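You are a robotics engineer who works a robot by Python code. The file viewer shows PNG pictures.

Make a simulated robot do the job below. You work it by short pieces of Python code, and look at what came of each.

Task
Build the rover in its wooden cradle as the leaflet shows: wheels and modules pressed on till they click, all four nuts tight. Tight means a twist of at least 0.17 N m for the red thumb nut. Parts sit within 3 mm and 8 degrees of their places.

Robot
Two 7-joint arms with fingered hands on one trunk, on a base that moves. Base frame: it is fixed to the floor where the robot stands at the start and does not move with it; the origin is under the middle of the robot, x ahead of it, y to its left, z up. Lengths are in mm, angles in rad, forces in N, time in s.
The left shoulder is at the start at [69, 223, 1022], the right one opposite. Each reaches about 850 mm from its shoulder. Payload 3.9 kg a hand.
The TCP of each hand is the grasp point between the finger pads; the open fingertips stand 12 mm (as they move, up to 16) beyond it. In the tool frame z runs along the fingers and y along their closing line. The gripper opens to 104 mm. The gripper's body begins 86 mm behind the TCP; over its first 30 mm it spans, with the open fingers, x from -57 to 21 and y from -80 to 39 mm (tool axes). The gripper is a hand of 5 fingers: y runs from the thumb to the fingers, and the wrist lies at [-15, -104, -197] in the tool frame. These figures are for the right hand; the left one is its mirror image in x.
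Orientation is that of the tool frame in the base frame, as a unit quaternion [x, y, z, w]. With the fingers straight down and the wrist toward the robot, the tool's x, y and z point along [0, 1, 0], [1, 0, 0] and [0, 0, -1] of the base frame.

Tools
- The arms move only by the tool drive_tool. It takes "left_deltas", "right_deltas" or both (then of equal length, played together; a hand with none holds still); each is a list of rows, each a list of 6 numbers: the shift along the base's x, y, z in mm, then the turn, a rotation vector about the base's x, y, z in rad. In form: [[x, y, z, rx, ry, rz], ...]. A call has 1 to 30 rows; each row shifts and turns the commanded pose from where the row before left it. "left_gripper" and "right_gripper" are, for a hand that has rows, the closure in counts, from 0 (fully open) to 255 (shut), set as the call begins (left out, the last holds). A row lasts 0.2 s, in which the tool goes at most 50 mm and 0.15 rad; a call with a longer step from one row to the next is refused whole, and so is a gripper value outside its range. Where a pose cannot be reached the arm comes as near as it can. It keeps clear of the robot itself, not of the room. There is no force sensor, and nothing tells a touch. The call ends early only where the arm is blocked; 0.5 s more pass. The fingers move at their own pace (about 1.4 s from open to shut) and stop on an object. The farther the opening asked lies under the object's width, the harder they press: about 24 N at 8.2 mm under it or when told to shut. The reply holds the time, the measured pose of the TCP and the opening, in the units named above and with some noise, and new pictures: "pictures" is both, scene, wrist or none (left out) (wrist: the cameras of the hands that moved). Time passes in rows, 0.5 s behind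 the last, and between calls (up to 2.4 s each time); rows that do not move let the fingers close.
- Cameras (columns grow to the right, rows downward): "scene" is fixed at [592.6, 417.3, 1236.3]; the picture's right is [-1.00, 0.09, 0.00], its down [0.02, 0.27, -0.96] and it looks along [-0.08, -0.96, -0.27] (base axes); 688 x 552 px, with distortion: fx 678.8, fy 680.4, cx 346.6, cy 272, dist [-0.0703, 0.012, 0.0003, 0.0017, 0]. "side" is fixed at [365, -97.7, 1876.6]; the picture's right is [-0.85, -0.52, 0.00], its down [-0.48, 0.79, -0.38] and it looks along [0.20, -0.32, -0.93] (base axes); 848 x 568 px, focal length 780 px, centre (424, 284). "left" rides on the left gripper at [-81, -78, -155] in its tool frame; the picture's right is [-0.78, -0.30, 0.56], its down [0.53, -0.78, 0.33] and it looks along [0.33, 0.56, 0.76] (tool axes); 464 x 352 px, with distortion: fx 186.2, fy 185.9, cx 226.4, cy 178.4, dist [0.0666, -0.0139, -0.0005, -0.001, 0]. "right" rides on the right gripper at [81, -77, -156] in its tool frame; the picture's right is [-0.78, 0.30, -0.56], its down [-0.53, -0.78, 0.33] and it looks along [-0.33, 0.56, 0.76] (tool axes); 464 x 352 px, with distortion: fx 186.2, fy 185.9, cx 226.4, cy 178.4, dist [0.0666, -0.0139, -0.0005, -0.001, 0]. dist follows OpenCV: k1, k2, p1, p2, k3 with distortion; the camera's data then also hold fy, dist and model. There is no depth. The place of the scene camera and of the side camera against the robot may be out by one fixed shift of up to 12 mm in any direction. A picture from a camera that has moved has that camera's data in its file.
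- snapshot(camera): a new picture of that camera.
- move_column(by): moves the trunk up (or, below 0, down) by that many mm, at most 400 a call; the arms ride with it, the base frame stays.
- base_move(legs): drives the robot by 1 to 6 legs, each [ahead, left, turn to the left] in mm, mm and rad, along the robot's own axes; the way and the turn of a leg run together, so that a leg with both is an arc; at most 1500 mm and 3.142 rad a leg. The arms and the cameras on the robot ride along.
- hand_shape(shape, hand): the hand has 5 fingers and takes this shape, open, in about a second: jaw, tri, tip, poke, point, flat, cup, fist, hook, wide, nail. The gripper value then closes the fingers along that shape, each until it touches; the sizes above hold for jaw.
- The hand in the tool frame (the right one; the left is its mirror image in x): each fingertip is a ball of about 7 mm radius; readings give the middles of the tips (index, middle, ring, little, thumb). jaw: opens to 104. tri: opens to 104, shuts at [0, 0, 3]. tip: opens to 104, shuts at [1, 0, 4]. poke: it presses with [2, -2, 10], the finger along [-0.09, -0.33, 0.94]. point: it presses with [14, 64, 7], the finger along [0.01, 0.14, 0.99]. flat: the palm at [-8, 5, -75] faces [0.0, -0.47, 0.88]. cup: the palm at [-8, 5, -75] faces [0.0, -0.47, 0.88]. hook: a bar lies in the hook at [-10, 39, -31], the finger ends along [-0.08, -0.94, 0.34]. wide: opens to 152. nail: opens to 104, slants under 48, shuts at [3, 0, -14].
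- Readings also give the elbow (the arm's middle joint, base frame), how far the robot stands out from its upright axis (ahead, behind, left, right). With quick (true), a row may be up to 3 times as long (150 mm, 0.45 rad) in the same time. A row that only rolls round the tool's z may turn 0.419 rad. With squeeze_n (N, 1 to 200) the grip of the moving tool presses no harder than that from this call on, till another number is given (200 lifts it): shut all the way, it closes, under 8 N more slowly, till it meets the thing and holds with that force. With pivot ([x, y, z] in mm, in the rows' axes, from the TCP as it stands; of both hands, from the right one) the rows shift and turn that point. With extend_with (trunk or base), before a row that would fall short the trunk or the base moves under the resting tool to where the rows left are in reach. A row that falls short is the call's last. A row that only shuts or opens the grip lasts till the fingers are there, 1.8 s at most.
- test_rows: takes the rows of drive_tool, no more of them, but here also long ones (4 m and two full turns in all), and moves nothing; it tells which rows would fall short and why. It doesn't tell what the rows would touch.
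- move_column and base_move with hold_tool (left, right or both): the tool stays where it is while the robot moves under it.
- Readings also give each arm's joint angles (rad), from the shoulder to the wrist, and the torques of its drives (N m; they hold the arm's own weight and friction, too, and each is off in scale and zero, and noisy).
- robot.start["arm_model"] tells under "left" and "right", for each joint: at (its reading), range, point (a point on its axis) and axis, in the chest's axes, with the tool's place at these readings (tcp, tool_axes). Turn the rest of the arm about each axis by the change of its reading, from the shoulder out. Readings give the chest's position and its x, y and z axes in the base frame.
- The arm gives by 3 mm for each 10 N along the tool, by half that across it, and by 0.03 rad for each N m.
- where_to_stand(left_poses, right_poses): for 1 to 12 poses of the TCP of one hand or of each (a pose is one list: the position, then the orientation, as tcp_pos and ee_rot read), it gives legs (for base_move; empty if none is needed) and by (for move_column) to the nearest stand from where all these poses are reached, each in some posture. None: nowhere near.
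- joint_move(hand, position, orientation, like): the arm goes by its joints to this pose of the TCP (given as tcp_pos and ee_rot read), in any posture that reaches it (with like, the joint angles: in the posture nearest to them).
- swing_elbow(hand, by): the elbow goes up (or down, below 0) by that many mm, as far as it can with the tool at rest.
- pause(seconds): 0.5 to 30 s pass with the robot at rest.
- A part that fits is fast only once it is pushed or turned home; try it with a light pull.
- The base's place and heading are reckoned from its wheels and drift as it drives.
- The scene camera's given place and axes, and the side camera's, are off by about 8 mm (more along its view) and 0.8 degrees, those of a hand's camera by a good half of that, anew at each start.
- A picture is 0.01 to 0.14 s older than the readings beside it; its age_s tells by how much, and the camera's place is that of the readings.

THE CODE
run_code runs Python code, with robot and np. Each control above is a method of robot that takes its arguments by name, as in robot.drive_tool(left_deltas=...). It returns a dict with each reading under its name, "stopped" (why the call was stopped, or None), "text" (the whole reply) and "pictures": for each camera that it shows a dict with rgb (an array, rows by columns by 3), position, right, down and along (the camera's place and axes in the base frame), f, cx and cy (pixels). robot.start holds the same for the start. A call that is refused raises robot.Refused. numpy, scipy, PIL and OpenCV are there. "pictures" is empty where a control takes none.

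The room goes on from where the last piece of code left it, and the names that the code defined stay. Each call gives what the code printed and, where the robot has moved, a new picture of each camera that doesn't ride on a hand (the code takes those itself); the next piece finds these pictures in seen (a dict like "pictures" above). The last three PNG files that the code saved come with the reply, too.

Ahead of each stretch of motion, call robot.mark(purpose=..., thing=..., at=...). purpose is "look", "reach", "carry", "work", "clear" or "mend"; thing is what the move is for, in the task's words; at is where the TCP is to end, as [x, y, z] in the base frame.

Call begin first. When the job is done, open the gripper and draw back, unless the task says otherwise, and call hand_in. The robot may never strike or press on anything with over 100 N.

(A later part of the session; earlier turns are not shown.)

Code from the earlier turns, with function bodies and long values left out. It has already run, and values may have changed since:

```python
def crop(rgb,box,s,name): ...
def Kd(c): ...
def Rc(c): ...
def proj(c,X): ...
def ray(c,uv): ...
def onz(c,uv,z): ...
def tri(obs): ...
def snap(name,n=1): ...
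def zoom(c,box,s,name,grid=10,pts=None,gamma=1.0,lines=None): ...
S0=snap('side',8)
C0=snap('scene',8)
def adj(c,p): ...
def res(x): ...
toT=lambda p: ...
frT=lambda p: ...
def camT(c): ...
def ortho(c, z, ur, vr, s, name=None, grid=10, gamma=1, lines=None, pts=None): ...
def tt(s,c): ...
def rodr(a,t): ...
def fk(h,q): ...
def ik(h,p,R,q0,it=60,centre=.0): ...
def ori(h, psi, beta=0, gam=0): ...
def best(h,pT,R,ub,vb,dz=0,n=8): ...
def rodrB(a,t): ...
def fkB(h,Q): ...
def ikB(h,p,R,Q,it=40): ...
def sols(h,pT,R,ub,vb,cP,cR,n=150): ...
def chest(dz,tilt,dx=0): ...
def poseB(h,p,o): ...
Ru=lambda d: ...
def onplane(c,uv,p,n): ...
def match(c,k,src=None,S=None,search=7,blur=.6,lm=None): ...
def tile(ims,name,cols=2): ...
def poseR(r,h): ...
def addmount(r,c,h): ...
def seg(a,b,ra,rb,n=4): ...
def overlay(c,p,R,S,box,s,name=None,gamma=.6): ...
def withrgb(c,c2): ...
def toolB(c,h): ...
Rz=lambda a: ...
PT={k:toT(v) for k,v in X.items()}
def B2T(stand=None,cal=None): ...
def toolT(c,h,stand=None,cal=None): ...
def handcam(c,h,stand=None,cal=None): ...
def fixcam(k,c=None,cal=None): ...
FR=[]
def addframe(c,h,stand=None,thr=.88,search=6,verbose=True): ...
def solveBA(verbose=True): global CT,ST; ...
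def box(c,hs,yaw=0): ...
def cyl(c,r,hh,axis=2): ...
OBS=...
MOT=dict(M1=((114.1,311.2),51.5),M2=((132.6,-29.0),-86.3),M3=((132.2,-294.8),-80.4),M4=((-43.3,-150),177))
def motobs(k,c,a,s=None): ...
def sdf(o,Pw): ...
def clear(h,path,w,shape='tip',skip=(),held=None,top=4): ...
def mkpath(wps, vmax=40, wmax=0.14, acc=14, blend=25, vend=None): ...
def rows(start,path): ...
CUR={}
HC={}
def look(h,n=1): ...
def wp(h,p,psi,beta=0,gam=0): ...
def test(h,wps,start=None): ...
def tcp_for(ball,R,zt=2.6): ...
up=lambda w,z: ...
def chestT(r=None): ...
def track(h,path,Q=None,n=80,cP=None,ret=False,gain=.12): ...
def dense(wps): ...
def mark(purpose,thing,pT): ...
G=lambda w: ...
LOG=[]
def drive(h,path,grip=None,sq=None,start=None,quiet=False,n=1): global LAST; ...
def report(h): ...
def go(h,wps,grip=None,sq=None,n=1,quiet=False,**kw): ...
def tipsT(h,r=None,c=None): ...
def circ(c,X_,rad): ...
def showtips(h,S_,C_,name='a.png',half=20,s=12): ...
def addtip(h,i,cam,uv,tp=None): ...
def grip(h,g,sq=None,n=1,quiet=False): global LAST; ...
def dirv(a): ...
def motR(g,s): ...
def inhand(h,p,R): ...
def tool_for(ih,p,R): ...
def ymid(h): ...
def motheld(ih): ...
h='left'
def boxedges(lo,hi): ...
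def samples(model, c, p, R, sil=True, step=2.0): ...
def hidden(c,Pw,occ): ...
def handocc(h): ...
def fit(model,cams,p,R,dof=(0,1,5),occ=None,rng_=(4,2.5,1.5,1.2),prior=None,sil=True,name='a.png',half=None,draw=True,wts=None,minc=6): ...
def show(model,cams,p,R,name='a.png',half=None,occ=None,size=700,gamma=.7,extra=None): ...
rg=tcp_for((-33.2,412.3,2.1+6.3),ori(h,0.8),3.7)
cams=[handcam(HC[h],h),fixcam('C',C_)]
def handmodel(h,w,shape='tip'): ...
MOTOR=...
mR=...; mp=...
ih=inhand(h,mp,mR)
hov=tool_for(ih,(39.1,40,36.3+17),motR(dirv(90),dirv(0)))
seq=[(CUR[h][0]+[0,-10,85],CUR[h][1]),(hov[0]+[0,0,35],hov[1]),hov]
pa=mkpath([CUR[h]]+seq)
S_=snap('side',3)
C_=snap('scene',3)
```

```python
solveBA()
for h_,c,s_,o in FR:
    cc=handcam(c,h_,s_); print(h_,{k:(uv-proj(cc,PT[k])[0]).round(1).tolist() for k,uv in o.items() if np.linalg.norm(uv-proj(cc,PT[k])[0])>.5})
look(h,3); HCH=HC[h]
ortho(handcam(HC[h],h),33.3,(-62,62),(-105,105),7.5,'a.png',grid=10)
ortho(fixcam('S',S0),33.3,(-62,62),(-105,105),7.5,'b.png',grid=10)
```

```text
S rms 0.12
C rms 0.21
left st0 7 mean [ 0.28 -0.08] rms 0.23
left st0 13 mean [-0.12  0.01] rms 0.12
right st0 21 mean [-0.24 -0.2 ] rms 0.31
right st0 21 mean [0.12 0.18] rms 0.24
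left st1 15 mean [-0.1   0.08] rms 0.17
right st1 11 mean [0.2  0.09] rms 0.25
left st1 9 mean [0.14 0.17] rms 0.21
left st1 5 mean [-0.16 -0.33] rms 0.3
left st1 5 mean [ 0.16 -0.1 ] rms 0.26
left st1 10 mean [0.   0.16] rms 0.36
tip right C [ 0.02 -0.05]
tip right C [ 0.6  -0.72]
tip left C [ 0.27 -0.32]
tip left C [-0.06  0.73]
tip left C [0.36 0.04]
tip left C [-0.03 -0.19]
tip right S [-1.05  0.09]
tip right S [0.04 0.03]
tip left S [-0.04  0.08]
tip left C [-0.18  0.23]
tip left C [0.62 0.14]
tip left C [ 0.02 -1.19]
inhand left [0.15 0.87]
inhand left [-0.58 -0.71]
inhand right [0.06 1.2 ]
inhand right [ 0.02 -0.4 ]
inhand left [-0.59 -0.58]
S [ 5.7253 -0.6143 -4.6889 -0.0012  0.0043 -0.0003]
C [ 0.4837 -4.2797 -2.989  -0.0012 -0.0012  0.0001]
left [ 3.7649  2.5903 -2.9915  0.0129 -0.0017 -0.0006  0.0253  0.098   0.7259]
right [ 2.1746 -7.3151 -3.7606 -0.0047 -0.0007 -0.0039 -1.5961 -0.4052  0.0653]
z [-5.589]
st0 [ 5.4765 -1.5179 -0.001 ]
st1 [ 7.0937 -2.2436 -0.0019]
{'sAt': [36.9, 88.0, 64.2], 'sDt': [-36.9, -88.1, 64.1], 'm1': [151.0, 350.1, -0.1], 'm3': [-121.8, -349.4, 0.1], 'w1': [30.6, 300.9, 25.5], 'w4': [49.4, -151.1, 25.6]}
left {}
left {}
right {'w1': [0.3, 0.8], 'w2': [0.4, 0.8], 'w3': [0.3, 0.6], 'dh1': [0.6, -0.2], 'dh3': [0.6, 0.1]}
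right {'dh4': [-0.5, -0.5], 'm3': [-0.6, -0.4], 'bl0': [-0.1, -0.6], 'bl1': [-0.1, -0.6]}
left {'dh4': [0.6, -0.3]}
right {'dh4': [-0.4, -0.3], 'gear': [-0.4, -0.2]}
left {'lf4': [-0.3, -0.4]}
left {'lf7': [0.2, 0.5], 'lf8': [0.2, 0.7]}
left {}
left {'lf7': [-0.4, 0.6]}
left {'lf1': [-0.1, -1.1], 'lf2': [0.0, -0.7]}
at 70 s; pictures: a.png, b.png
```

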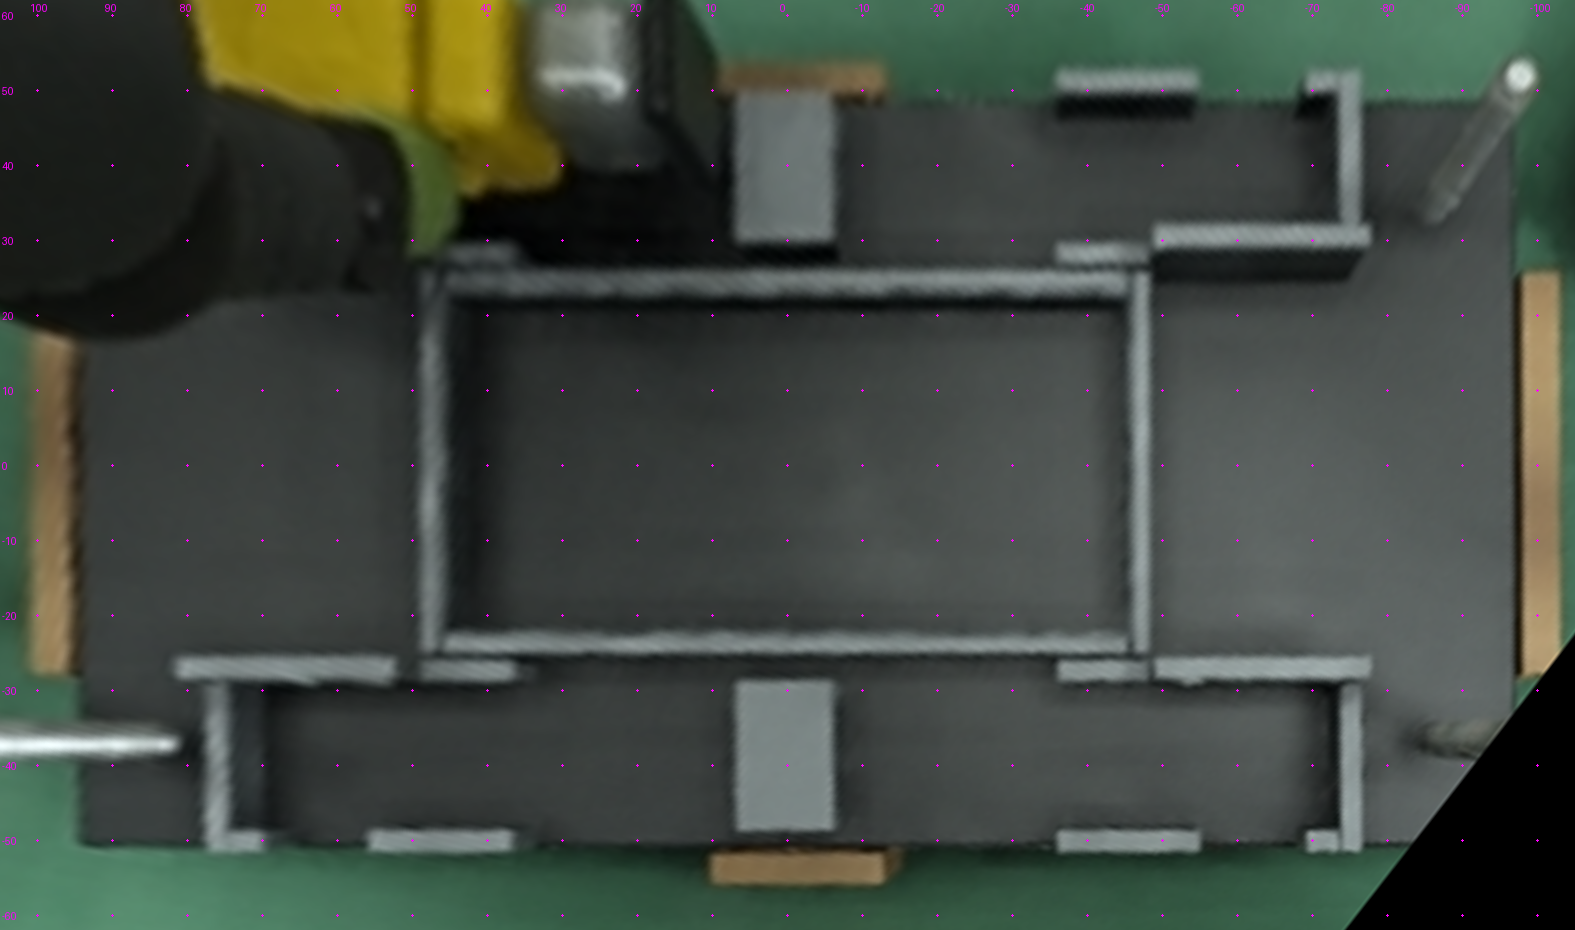

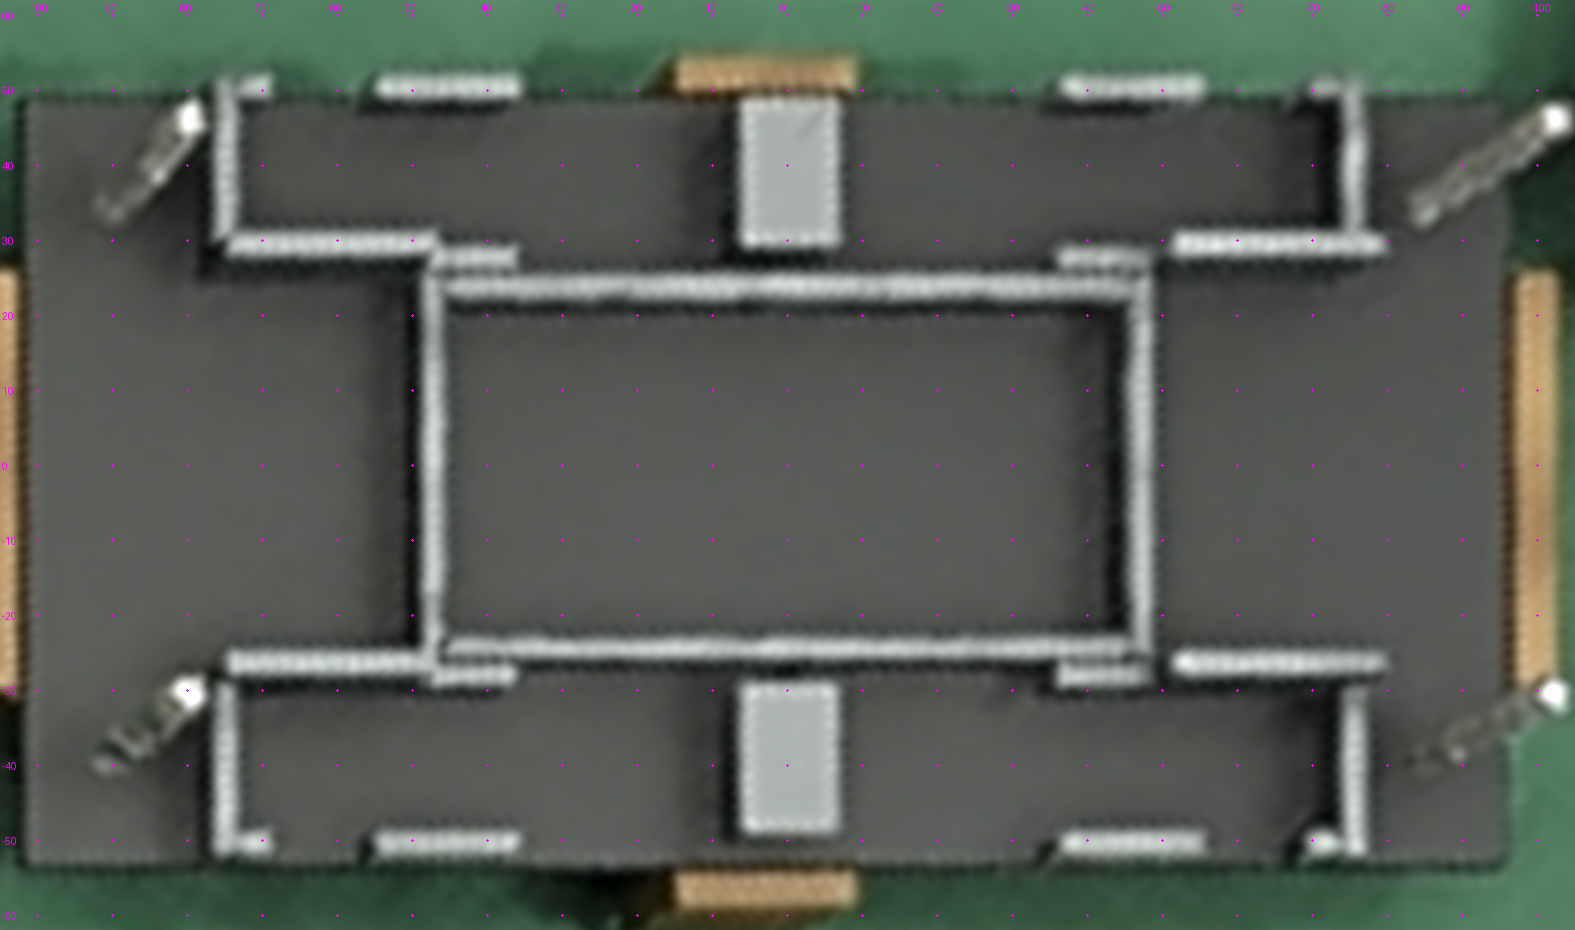

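```python
def sb(u0,u1,v0,v1,z1,a,b,z0=None):
    us=sorted((u0*a,u1*a)); vs=sorted((v0*b,v1*b)); return ('b',(us[0],vs[0],z1-.02 if z0 is None else z0),(us[1],vs[1],z1))
ZW=33.4
CHAS=[]
for a in (1,-1):
    CHAS+=[sb(29.4,49.2,-6.6,6.6,ZW,a,1),sb(22.6,25.6,-45.7,45.7,ZW,a,1),sb(-25.6,25.6,45.7,48.7,ZW,1,a)]
    for b in (1,-1): CHAS+=[sb(49.2,52.2,36,55.3,ZW,a,b),sb(29.4,52.2,73.8,76.8,ZW,a,b),sb(26.4,29.4,49.2,77.3,ZW+6,a,b),('c',(36.9*a,88.05*b,0),(0,0,1),2,30,64.2)]
def boxocc(p,R,hs,r):
    g=[np.linspace(-x+r,x-r,max(int(np.ceil((x-r)*2/r))+1,1)) if x>r else [0] for x in hs]; Pq=np.array(np.meshgrid(*g)).reshape(3,-1).T
    return np.c_[p+Pq@R.T,np.full(len(Pq),r*1.25)]
def register(c,occ,model=None,name='b.png',draw=True,prior=(1,1,1,.25,.25,.25),rng_=(2,1.5,1.2),dof=range(6)):
    p,R=fit(model or CHAS,[c],np.zeros(3),np.eye(3),dof=dof,occ=occ,rng_=rng_,prior=prior,name=name,draw=False,sil=True)
    if draw: show(model or CHAS,[c],p,R,name,occ=occ,size=1300)
    c=dict(c); M=Rc(c)@R; c['position']=R.T@(c['position']-p); c['right'],c['down'],c['along']=M; return c
mp=CUR[h][0]+CUR[h][1]@ih[0]; mR=CUR[h][1]@ih[1]; print(mp)
occ=np.vstack([handocc(h),boxocc(mp,mR,(33,11,9),9)])
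hc=register(handcam(HC[h],h),occ)
_=register(fixcam('S',S0),None,draw=False,dof=(0,1,2)); _=register(fixcam('C',C0),None,name='c.png',dof=(0,2))
mp,mR=fit(MOTOR,[hc,fixcam('C',C_)],mp,mR,dof=range(6),occ=handocc(h),rng_=(2.5,2,1.5,1.2,1.2),sil=False,prior=(2,2,2,1,1,2))
print(mR.round(3))
```

```text
[41.28 39.76 54.  ]
fit [ 0.23  0.26 -0.13] shift [ 0.23  0.26 -0.13] rot [-0.    0.42 -0.02] n [745] med 0.52
fit [ 0.47 -1.06 -2.64] shift [ 0.47 -1.06 -2.64] rot [0. 0. 0.] n [903] med 0.4
fit [-0.19  0.   -0.02] shift [-0.19  0.   -0.02] rot [0. 0. 0.] n [814] med 0.75
fit [40.34 39.11 53.74] shift [-0.95 -0.66 -0.26] rot [0.07 0.05 1.99] n [159, 132] med 0.74
[[-0.04  0.    1.  ]
 [ 1.   -0.01  0.04]
 [ 0.01  1.   -0.  ]]
at 70 s; pictures: b.png, c.png, a.png
```

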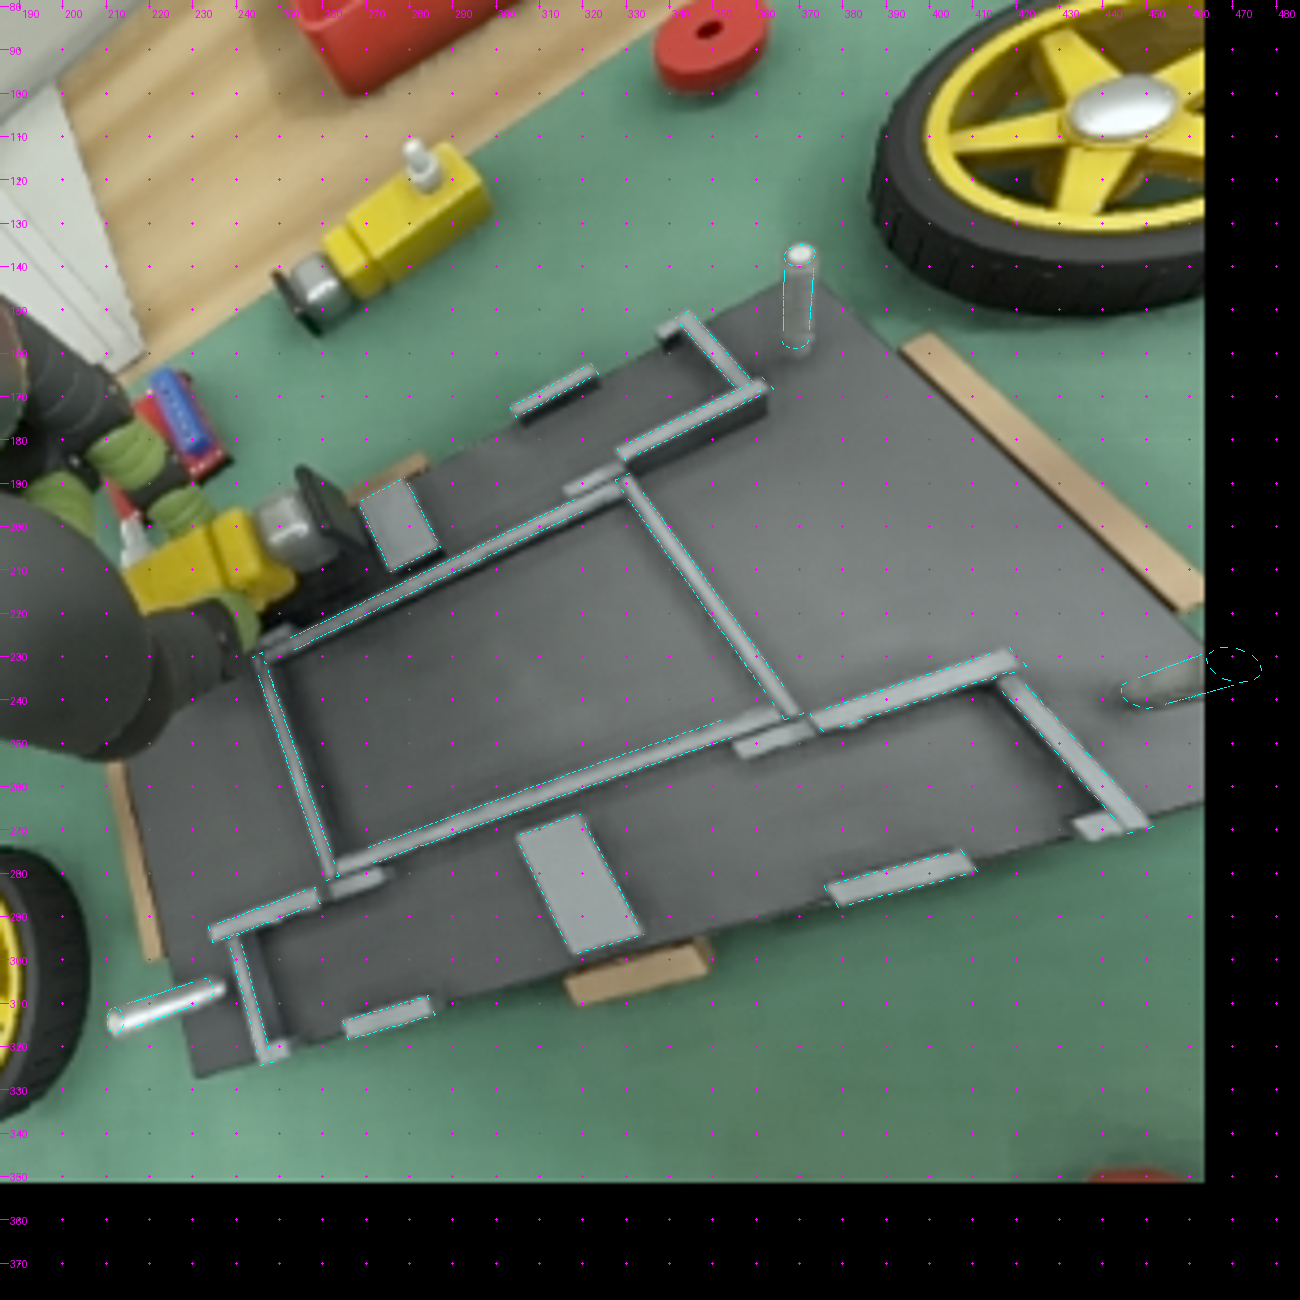

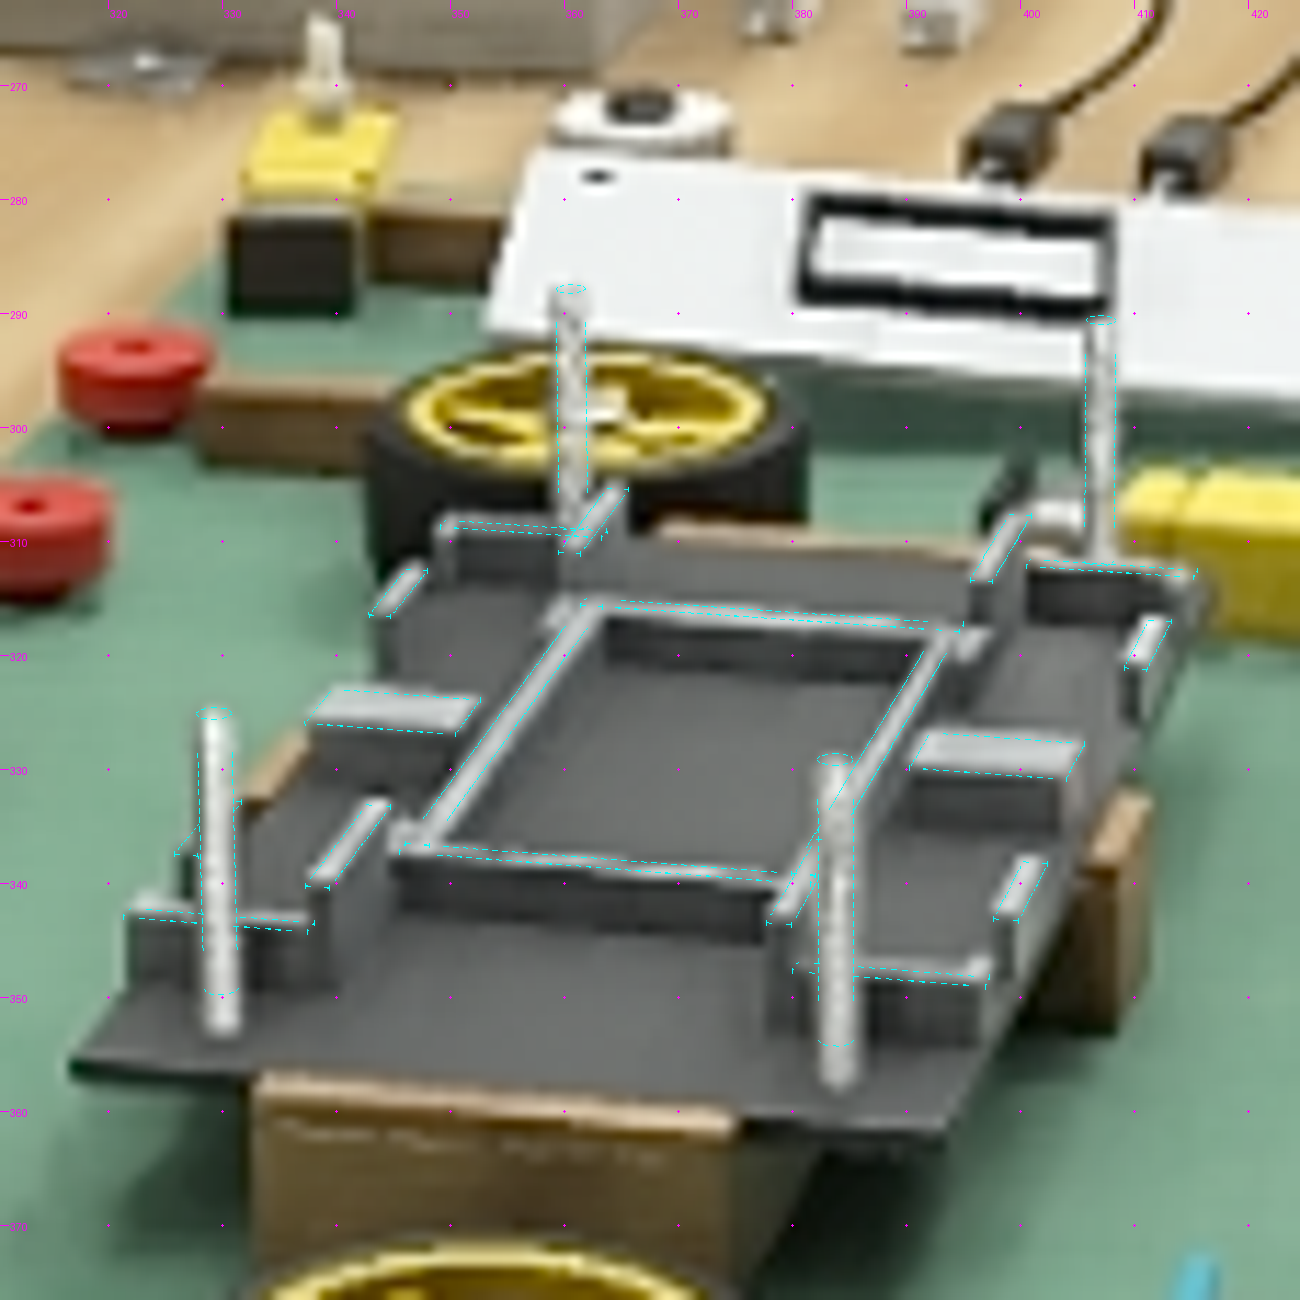

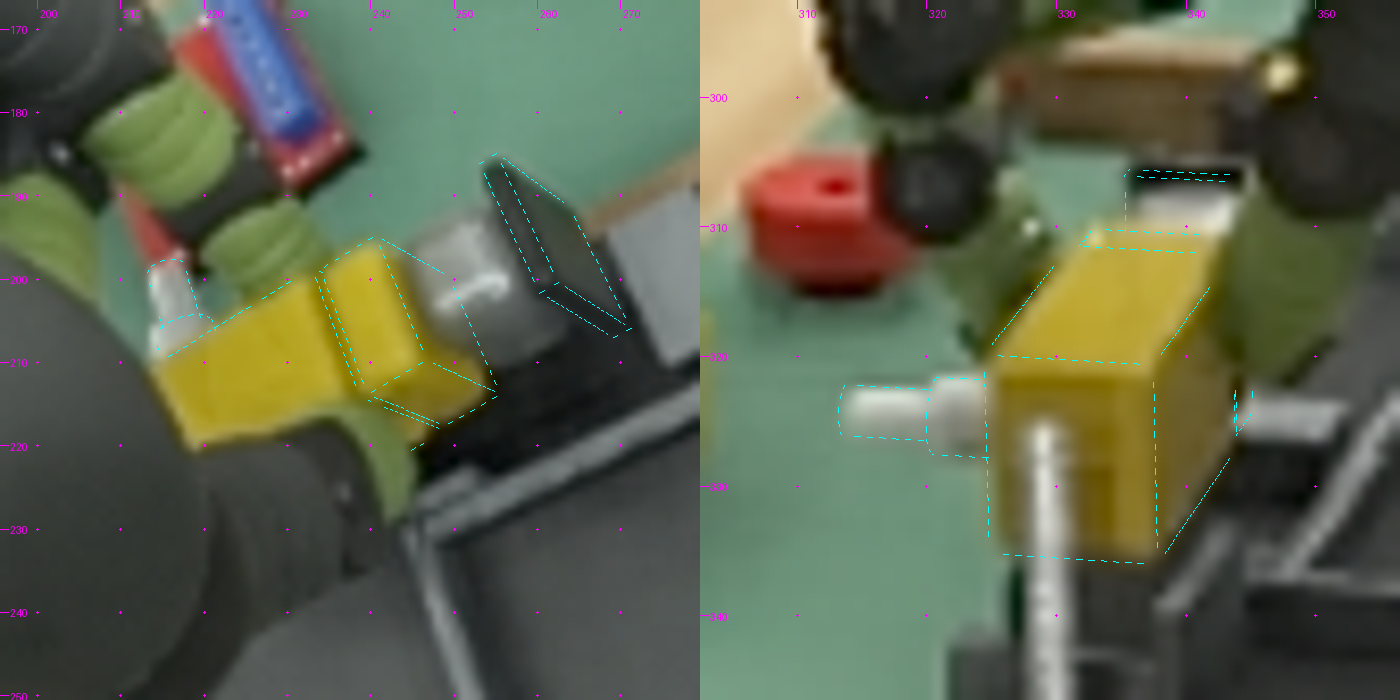

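```python
mp=mp+[-.2,0,0]; ih=inhand(h,mp,mR)
tR=Rz(np.radians(-2.0))@mR
t1_=tool_for(ih,(39.5,40.2,46.0),tR)
P0_=CUR[h]
pa=[((P0_[0]+t1_[0])/2*[0,0,1]+t1_[0]*[1,1,0]+[0,0,1.5],t1_[1]),t1_]
r=drive(h,pa,n=3); C_=snap('scene',3)
def held_fit(h,model,ih,C_=None,S_=None,hocc=None,dof=range(6),prior=(1.5,1.5,1.5,1,1,1.5),regmodel=None,reg=True,extraocc=None,name='a.png',**kw):
    mp=CUR[h][0]+CUR[h][1]@ih[0]; mR=CUR[h][1]@ih[1]; ho=handocc(h); print('pred',mp.round(2))
    hc=handcam(HC[h],h)
    if reg: hc=register(hc,np.vstack([ho]+([boxocc(mp,mR,*hocc)] if hocc else [])+([extraocc] if extraocc is not None else [])),regmodel,draw=False)
    cams=[hc]+([fixcam('C',C_)] if C_ else [])+([fixcam('S',S_)] if S_ else [])
    return fit(model,cams,mp,mR,dof=dof,occ=ho,rng_=kw.pop('rng_',(2,1.5,1.2,1.2)),sil=kw.pop('sil',False),prior=prior,name=name,**kw)
mp,mR=held_fit(h,MOTOR,ih,C_,hocc=((33,11,9),9)); print(mR.round(3))
```

```text
left t 72.9 at [37.9 42.9 56.1] err [-0.36 -0.02  0.02] [-0.    0.01  0.05] w 13.9 idx [-2.  14.6  4.2] th [ -0.8 -12.2   3.1] q [ 1.68  0.42 -1.88  1.91 -2.29  1.28 -1.47]
pred [39.14 40.18 46.02]
fit [-0.04 -0.16 -0.41] shift [-0.04 -0.16 -0.41] rot [-0.08  0.46  0.03] n [740] med 0.56
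fit [39.2  40.18 46.8 ] shift [0.07 0.   0.77] rot [-0.42  1.08  0.44] n [148, 133] med 0.69
[[-0.01  0.02  1.  ]
 [ 1.    0.    0.01]
 [-0.    1.   -0.02]]
at 74 s; pictures: scene, side, a.png
```

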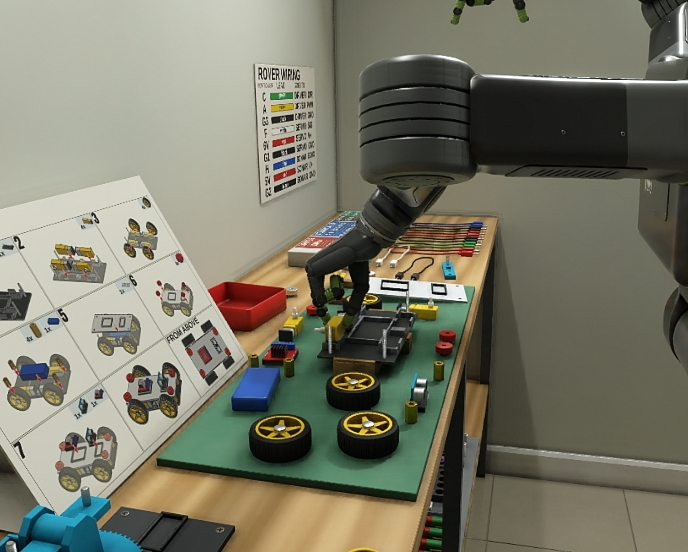

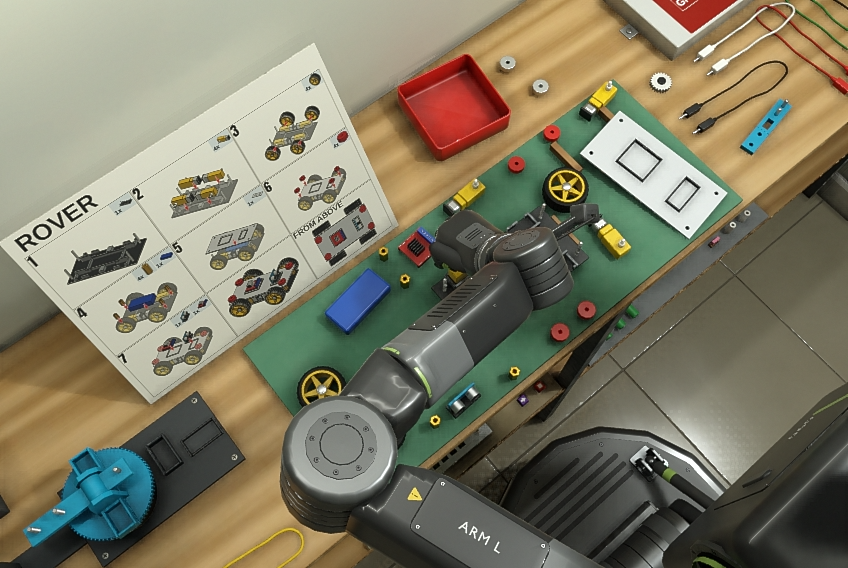

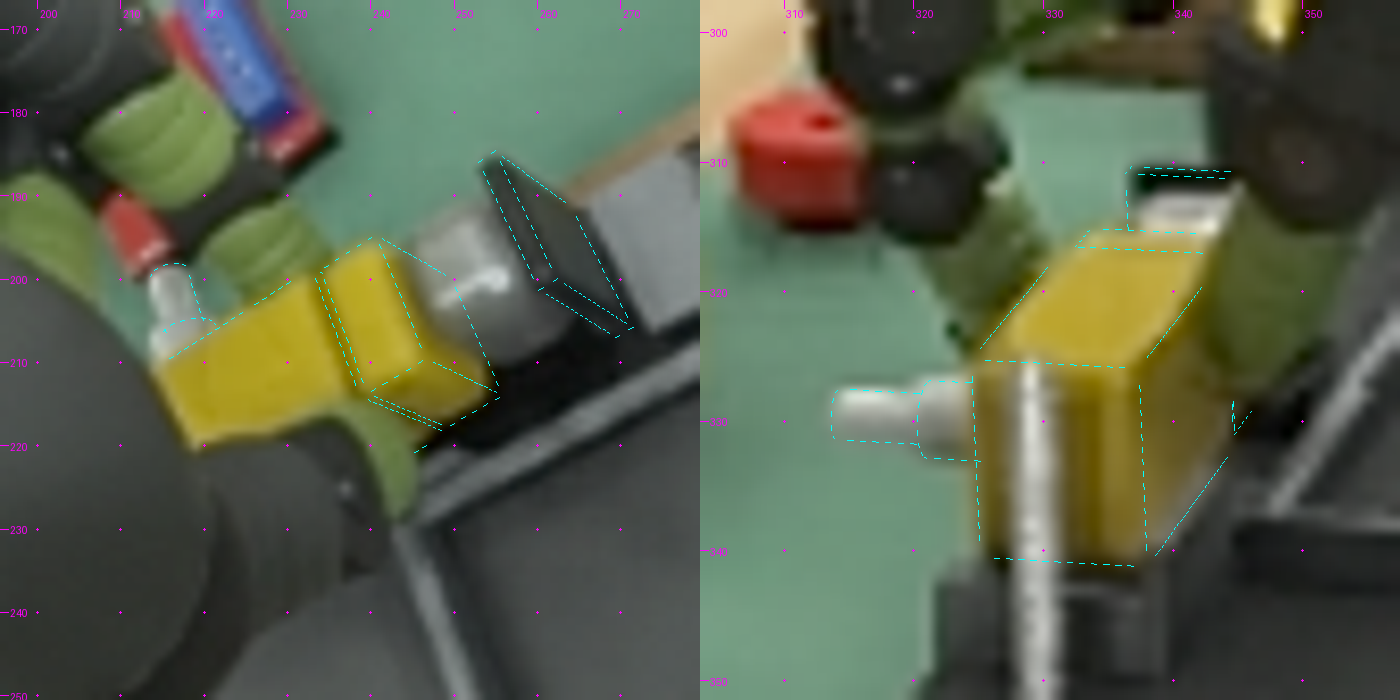

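```python
ih=inhand(h,(39.15,40.18,46.4),mR)
P0_=CUR[h]
pa=[(P0_[0]+[.25,0,-d],P0_[1]) for d in (3,6,8.5,10.5)]
r=drive(h,pa,n=3); C_=snap('scene',3)
mp,mR=held_fit(h,MOTOR,ih,C_,hocc=((33,11,9),9)); print(mR.round(3))
```

```text
left t 76.8 at [37.9 43.3 45.2] err [-0.22  0.41 -0.39] [-0.08 -0.02 -0.11] w 13.9 idx [-1.2 14.3  4.9] th [ -1.5 -12.5   3.8] q [ 1.66  0.42 -1.9   1.9  -2.31  1.26 -1.45]
pred [39.18 40.57 35.51]
fit [ 0.05 -0.2  -0.46] shift [ 0.05 -0.2  -0.46] rot [-0.25  0.44 -0.05] n [703] med 0.51
fit [38.3  40.86 36.23] shift [-0.88  0.29  0.72] rot [0.32 0.23 0.57] n [142, 112] med 0.65
[[-0.02  0.02  1.  ]
 [ 1.   -0.    0.02]
 [ 0.    1.   -0.02]]
at 78 s; pictures: scene, side, a.png
```

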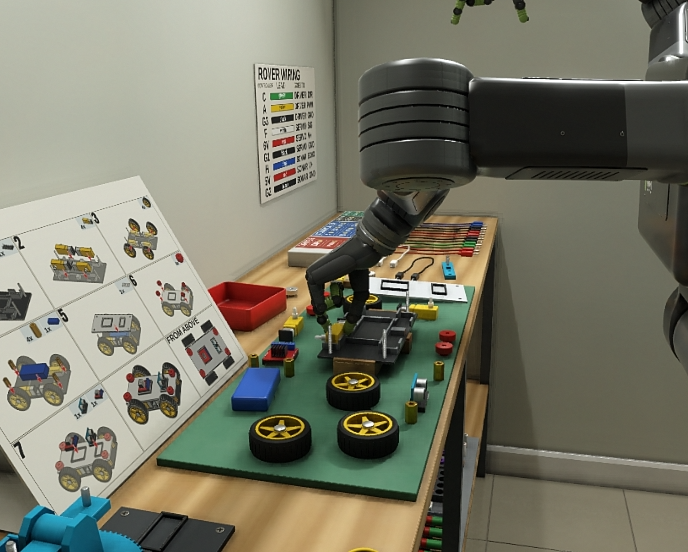

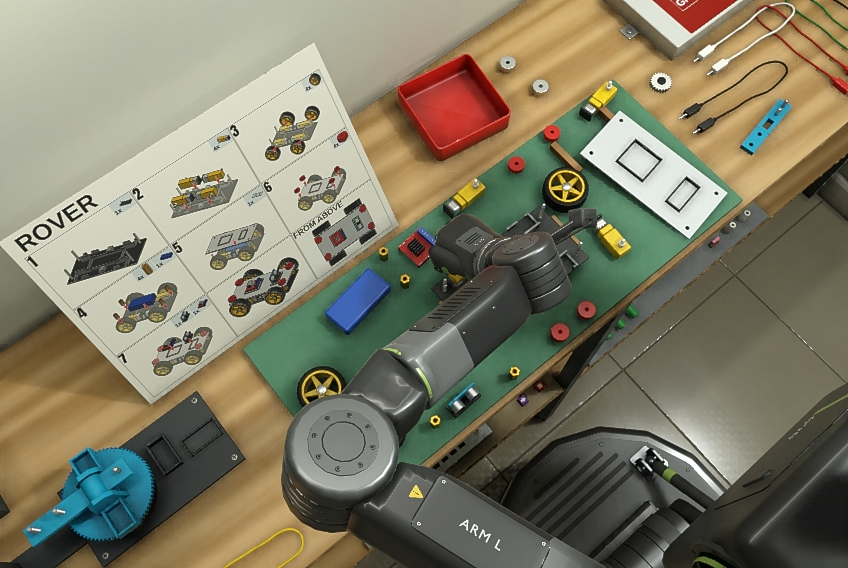

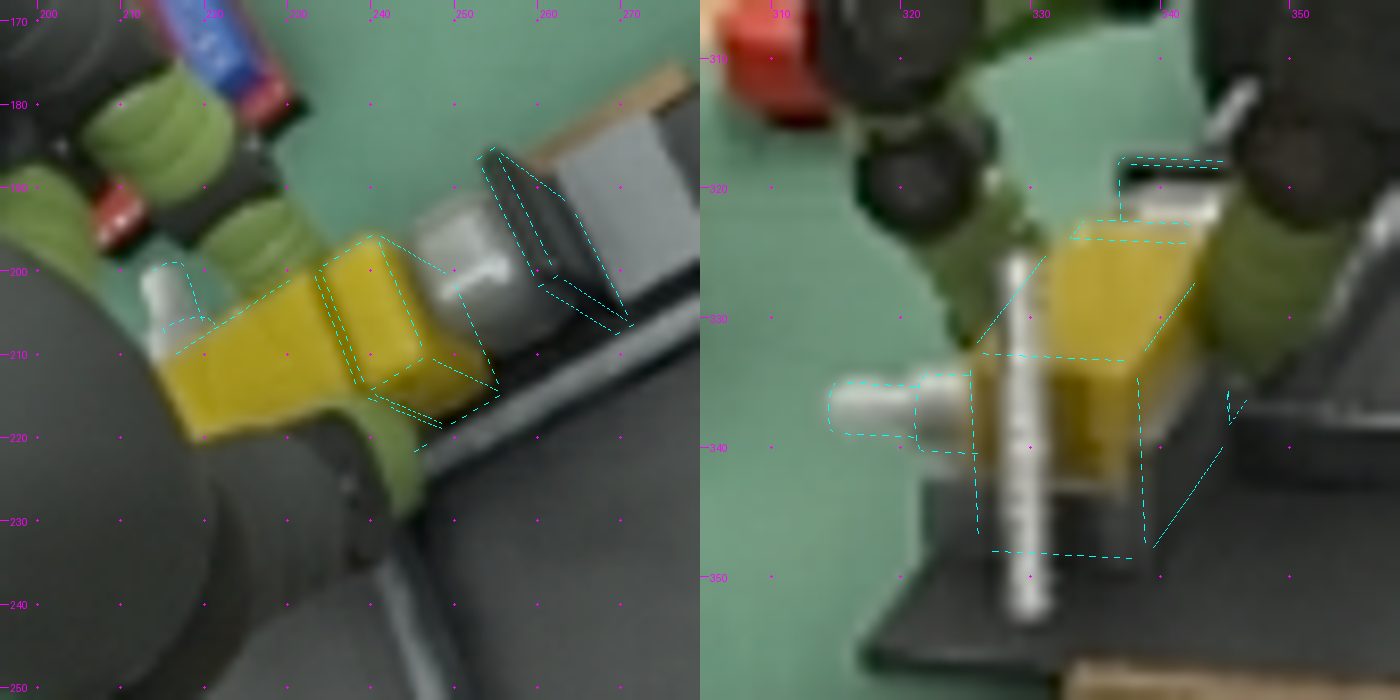

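```python
mark('work','motor',CUR[h][0]-[0,0,1.5])
P0_=CUR[h]
r=drive(h,[(P0_[0]+[0,0,-1.6],P0_[1])],n=3); C_=snap('scene',3); print(r['left_joint torques'],LOG[-2][3]['left_joint torques'])
mp,mR=held_fit(h,MOTOR,ih,C_,hocc=((33,11,9),9)); print(mR.round(3))
```

```text
left t 78.1 at [38.  43.2 44.7] err [ 0.08 -0.06  1.08] [-0.02 -0.07  0.02] w 13.9 idx [-1.2 13.9  3. ] th [ -1.5 -12.5   3.8] q [ 1.66  0.42 -1.9   1.9  -2.31  1.26 -1.45]
[13.32, -1.33, 7.03, -0.76, -0.72, 0.17, -0.15] [14.17, -1.31, 7.49, -0.67, -0.81, 0.36, -0.17]
pred [39.27 40.51 34.99]
fit [ 0.11 -0.17 -0.58] shift [ 0.11 -0.17 -0.58] rot [-0.29  0.45 -0.05] n [710] med 0.51
fit [38.75 40.92 35.25] shift [-0.52  0.41  0.25] rot [ 1.43 -0.02  1.  ] n [140, 124] med 0.6
[[-0.02  0.02  1.  ]
 [ 1.   -0.02  0.03]
 [ 0.02  1.   -0.02]]
at 79 s; pictures: scene, side, a.png
```

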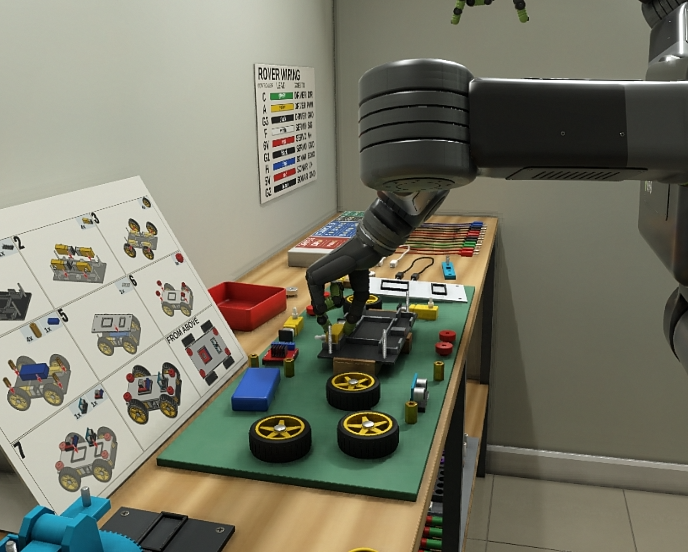

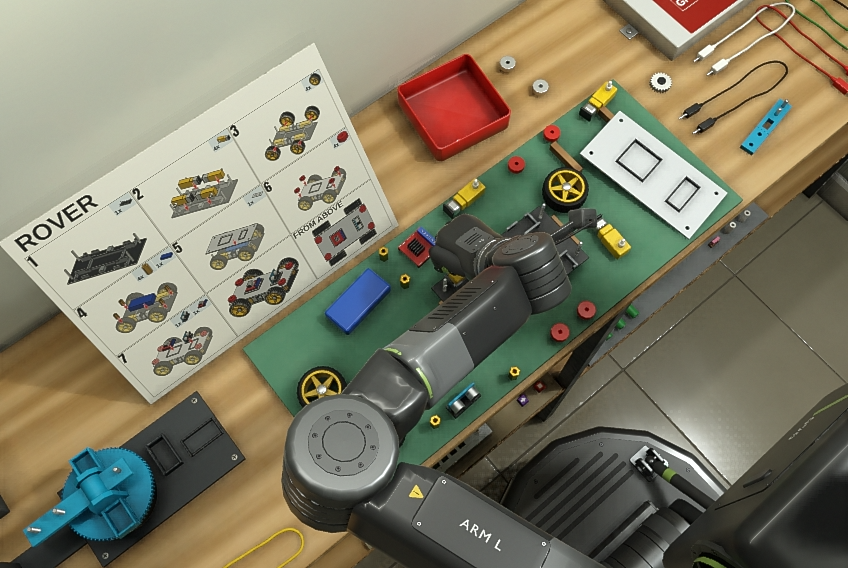

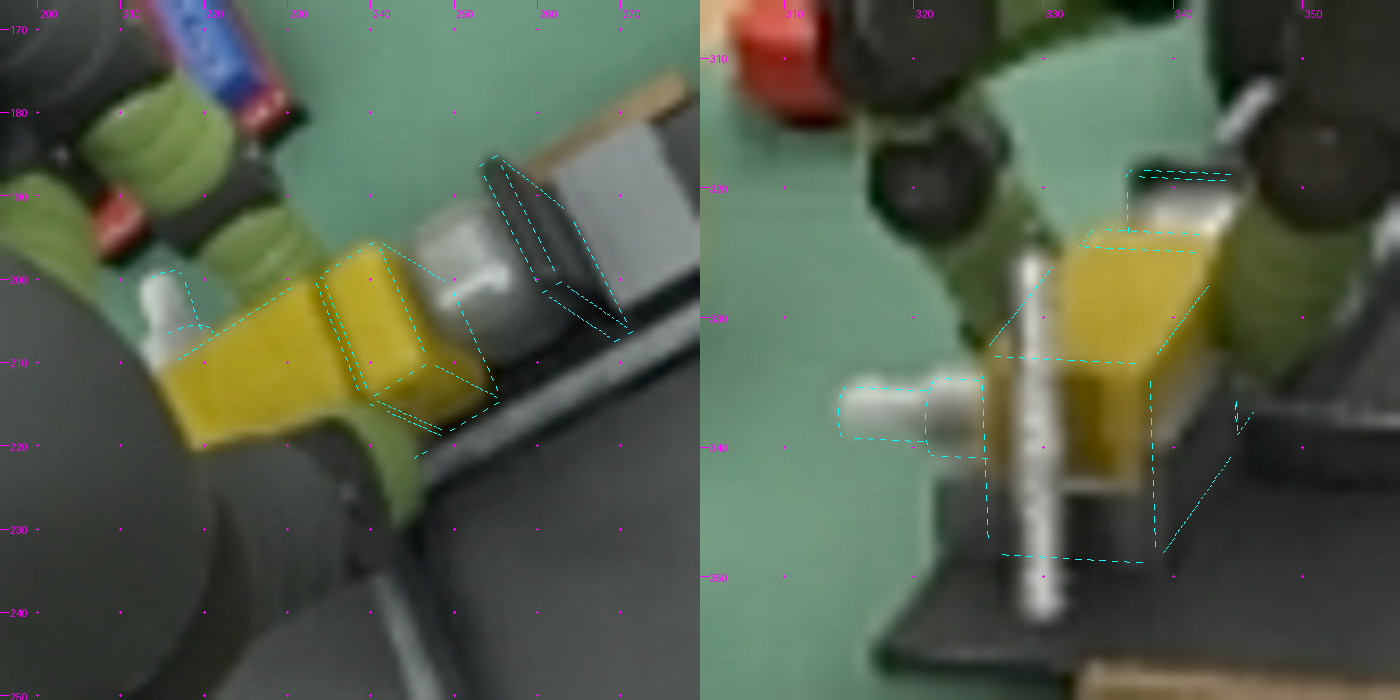

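```python
motobs('Mfl',(39.3,40.2,36.2),90,0)
for k,t_,off in (('M2','t2',(-2.0,22.0)),('M3','t3',(-2.9,20.7)),('M4','t4',(21.4,-2.0))):
    MOT[k]=(tuple(PT[t_][:2]+off),MOT[k][1]); motobs(k,*MOT[k]); print(k,MOT[k])
look('right')
def motseq(k,pp,pb,spot,dp,db,rp,pocket):
    h='right'; g=tcp_for((*MOT[k][0],11),ori(h,pp,pb),3.5); d=tcp_for((*spot,12),ori(h,dp,db),3.5); rg=tcp_for((*spot,17.5),ori(h,rp),3.7); pl=tcp_for((*pocket,42),ori(h,0),3.7)
    return g,d,rg,pl,[up(g,70),g,up(g,70),up(d,60),d,up(d,45),up(rg,40),rg,up(rg,80),up(pl,45),pl,up(pl,70)]
for args in (('M4',-3,-40,(-45,-160),0,50,-90,(-39,-40)),('M4',-3,-40,(-45,-160),45,50,-45,(-39,-40)),('M4',-3,-40,(-45,-165),85,50,-5,(-39,-40)),('M4',177,45,(-45,-165),90,-45,180,(-39,-40)),
             ('M3',99.6,45,(-45,-165),90,-45,0,(39,-40)),('M3',99.6,45,(-45,-165),60,-45,-30,(39,-40)),('M2',93.7,38,(-45,-165),0,-50,90,(-39,40)),('M2',93.7,38,(-45,-165),45,-50,135,(-39,40))):
    g,d,rg,pl,seq=motseq(*args); sk=(args[0],args[0]+'s','M4','M4s')
    print(args,'\n  ',clear('right',[g],82,skip=sk,top=3),clear('right',[d],78,skip=sk,top=3))
    print('  ',track('right',dense(seq))); print('  ',test('right',seq).split('\n')[0][:200])
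```

```text
M2 ((np.float64(133.2830363105871), np.float64(-29.32107237824772)), -86.3)
M3 ((np.float64(132.85492930766085), np.float64(-296.3537772326528)), -80.4)
M4 ((np.float64(-43.547730879459316), np.float64(-150.62765470862848)), 177)
('M4', -3, -40, (-45, -160), 0, 50, -90, (-39, -40)) 
   [(-6.4, 'deck', 'curl', 0), (4.2, 'mat', 'tip', 0), (5.2, 'w4', 'tip', 0)] [(-5.8, 'studD', 'palm', 0), (4.9, 'chassis', 'fin', 0), (5.0, 'mat', 'tip', 0)]
   margin 0.05 err 0.0 elbowz>=267 q0 [ 1.66  1.3  -2.03  2.31 -2.56  0.5  -1.29] qend [ 1.91  0.46 -1.92  2.2  -2.12  1.38 -1.28]
   right hand would fall short: row 4, 5, 6, 7, 8, 9, 10, 11, 12 (row 4: joint 1, 2 at its end (1 is at the shoulder); short by 5.0 mm and 0.611 rad; another posture of the arm reaches the last pose; wit
('M4', -3, -40, (-45, -160), 45, 50, -45, (-39, -40)) 
   [(-6.4, 'deck', 'curl', 0), (4.2, 'mat', 'tip', 0), (5.2, 'w4', 'tip', 0)] [(-3.8, 'chassis', 'fin', 0), (-1.2, 'cradleB', 'fin', 0), (5.0, 'mat', 'tip', 0)]
   margin 0.00 err 3.4 elbowz>=217 q0 [ 2.11  1.16 -2.56  2.31  0.26 -0.41  2.3 ] qend [ 1.81  0.48 -1.82  2.2   0.99 -1.47  1.81]
   right hand would fall short: row 4, 5, 6, 7, 8, 9, 10, 11, 12 (row 4: joint 1, 2, 4 at its end (1 is at the shoulder); short by 3.0 mm and 0.244 rad; another posture of the arm reaches the last pose; 
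('M4', -3, -40, (-45, -165), 85, 50, -5, (-39, -40)) 
   [(-6.4, 'deck', 'curl', 0), (4.2, 'mat', 'tip', 0), (5.2, 'w4', 'tip', 0)] [(5.0, 'mat', 'tip', 0), (7.4, 'deck', 'tip', 0), (10.7, 'chassis', 'fin', 0)]
   margin 0.04 err 0.0 elbowz>=0 q0 [ 0.19 -0.02  0.29  2.31  0.65 -1.78  0.37] qend [ 1.48  0.51 -1.49  2.2   0.85 -1.71  1.62]
   right hand would fall short: row 10, 11, 12 (row 10: joint 1, 2 at its end (1 is at the shoulder); short by 55.0 mm and 0.035 rad; another posture of the arm reaches the last pose; with extend_with th
('M4', 177, 45, (-45, -165), 90, -45, 180, (-39, -40)) 
   [(4.1, 'mat', 'tip', 0), (4.7, 'w4', 'tip', 0), (12.1, 'table', 'tip', 0)] [(-12.7, 'w4', 'curl', 0), (2.9, 'deck', 'fin', 0), (5.1, 'mat', 'tip', 0)]
   margin 0.21 err 0.0 elbowz>=194 q0 [ 1.04  0.79 -0.98  1.51  2.15 -1.79 -2.6 ] qend [ 1.65  0.51 -1.66  2.2   0.93 -1.59  1.72]
   every row is in reach
('M3', 99.6, 45, (-45, -165), 90, -45, 0, (39, -40)) 
   [(0.0, 'deck', 'fin', 0), (4.1, 'mat', 'tip', 0), (12.1, 'table', 'tip', 0)] [(-12.7, 'w4', 'curl', 0), (2.9, 'deck', 'fin', 0), (5.1, 'mat', 'tip', 0)]
   margin 0.14 err 0.0 elbowz>=114 q0 [ 0.62  0.73 -0.18  1.47  1.5  -1.31 -1.87] qend [ 1.52  0.49 -1.52  1.94  0.87 -1.53  1.45]
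   right hand would fall short: row 1, 2, 3, 4, 5, 6, 7, 10, 11, 12 (row 1: joint 1, 5 at its end (1 is at the shoulder); short by 20.0 mm and 0.07 rad; another posture of the arm reaches the last pose; 
('M3', 99.6, 45, (-45, -165), 60, -45, -30, (39, -40)) 
   [(0.0, 'deck', 'fin', 0), (4.1, 'mat', 'tip', 0), (12.1, 'table', 'tip', 0)] [(-5.6, 'w4', 'curl', 0), (2.7, 'deck', 'curl', 0), (5.1, 'mat', 'tip', 0)]
   margin 0.15 err 0.0 elbowz>=215 q0 [ 1.65  1.12 -1.93  1.47  2.6  -0.63 -2.29] qend [ 1.71  0.49 -1.72  1.94  0.96 -1.39  1.55]
   right hand would fall short: row 1, 2, 3, 4, 5, 6, 7, 8, 9, 10, 11, 12 (row 1: joint 1, 5 at its end (1 is at the shoulder); short by 20.0 mm and 0.07 rad; another posture of the arm reaches the last 
('M2', 93.7, 38, (-45, -165), 0, -50, 90, (-39, 40)) 
   [(4.2, 'mat', 'tip', 0), (12.2, 'table', 'tip', 0), (20.8, 'studD', 'cam', 0)] [(-19.7, 'deck', 'curl', 0), (5.0, 'mat', 'tip', 0), (10.7, 'w4', 'tip', 0)]
   margin 0.21 err 0.0 elbowz>=214 q0 [ 1.46  0.62 -1.6   1.63  1.33 -0.58 -0.77] qend [ 1.63  0.24 -1.64  2.03  0.94 -1.65  1.79]
   right hand would fall short: row 1, 2, 3, 4, 5, 7, 10, 11, 12 (row 1: joint 1, 2 at its end (1 is at the shoulder); short by 46.0 mm and 0.122 rad; the last pose is in reach with the trunk moved by -1
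('M2', 93.7, 38, (-45, -165), 45, -50, 135, (-39, 40)) 
   [(4.2, 'mat', 'tip', 0), (12.2, 'table', 'tip', 0), (20.8, 'studD', 'cam', 0)] [(-5.5, 'deck', 'curl', 0), (5.0, 'mat', 'tip', 0), (5.5, 'w4', 'curl', 0)]
   margin 0.28 err 0.0 elbowz>=206 q0 [ 1.75  0.56 -2.02  1.63  1.47 -0.32 -0.66] qend [ 1.67  0.24 -1.67  2.03  0.97 -1.62  1.81]
   right hand would fall short: row 1, 2, 3, 4, 5, 6, 7, 8, 10, 11, 12 (row 1: joint 1, 2 at its end (1 is at the shoulder); short by 46.0 mm and 0.122 rad; the last pose is in reach with the trunk moved
at 87 s; pictures: scene, side
```

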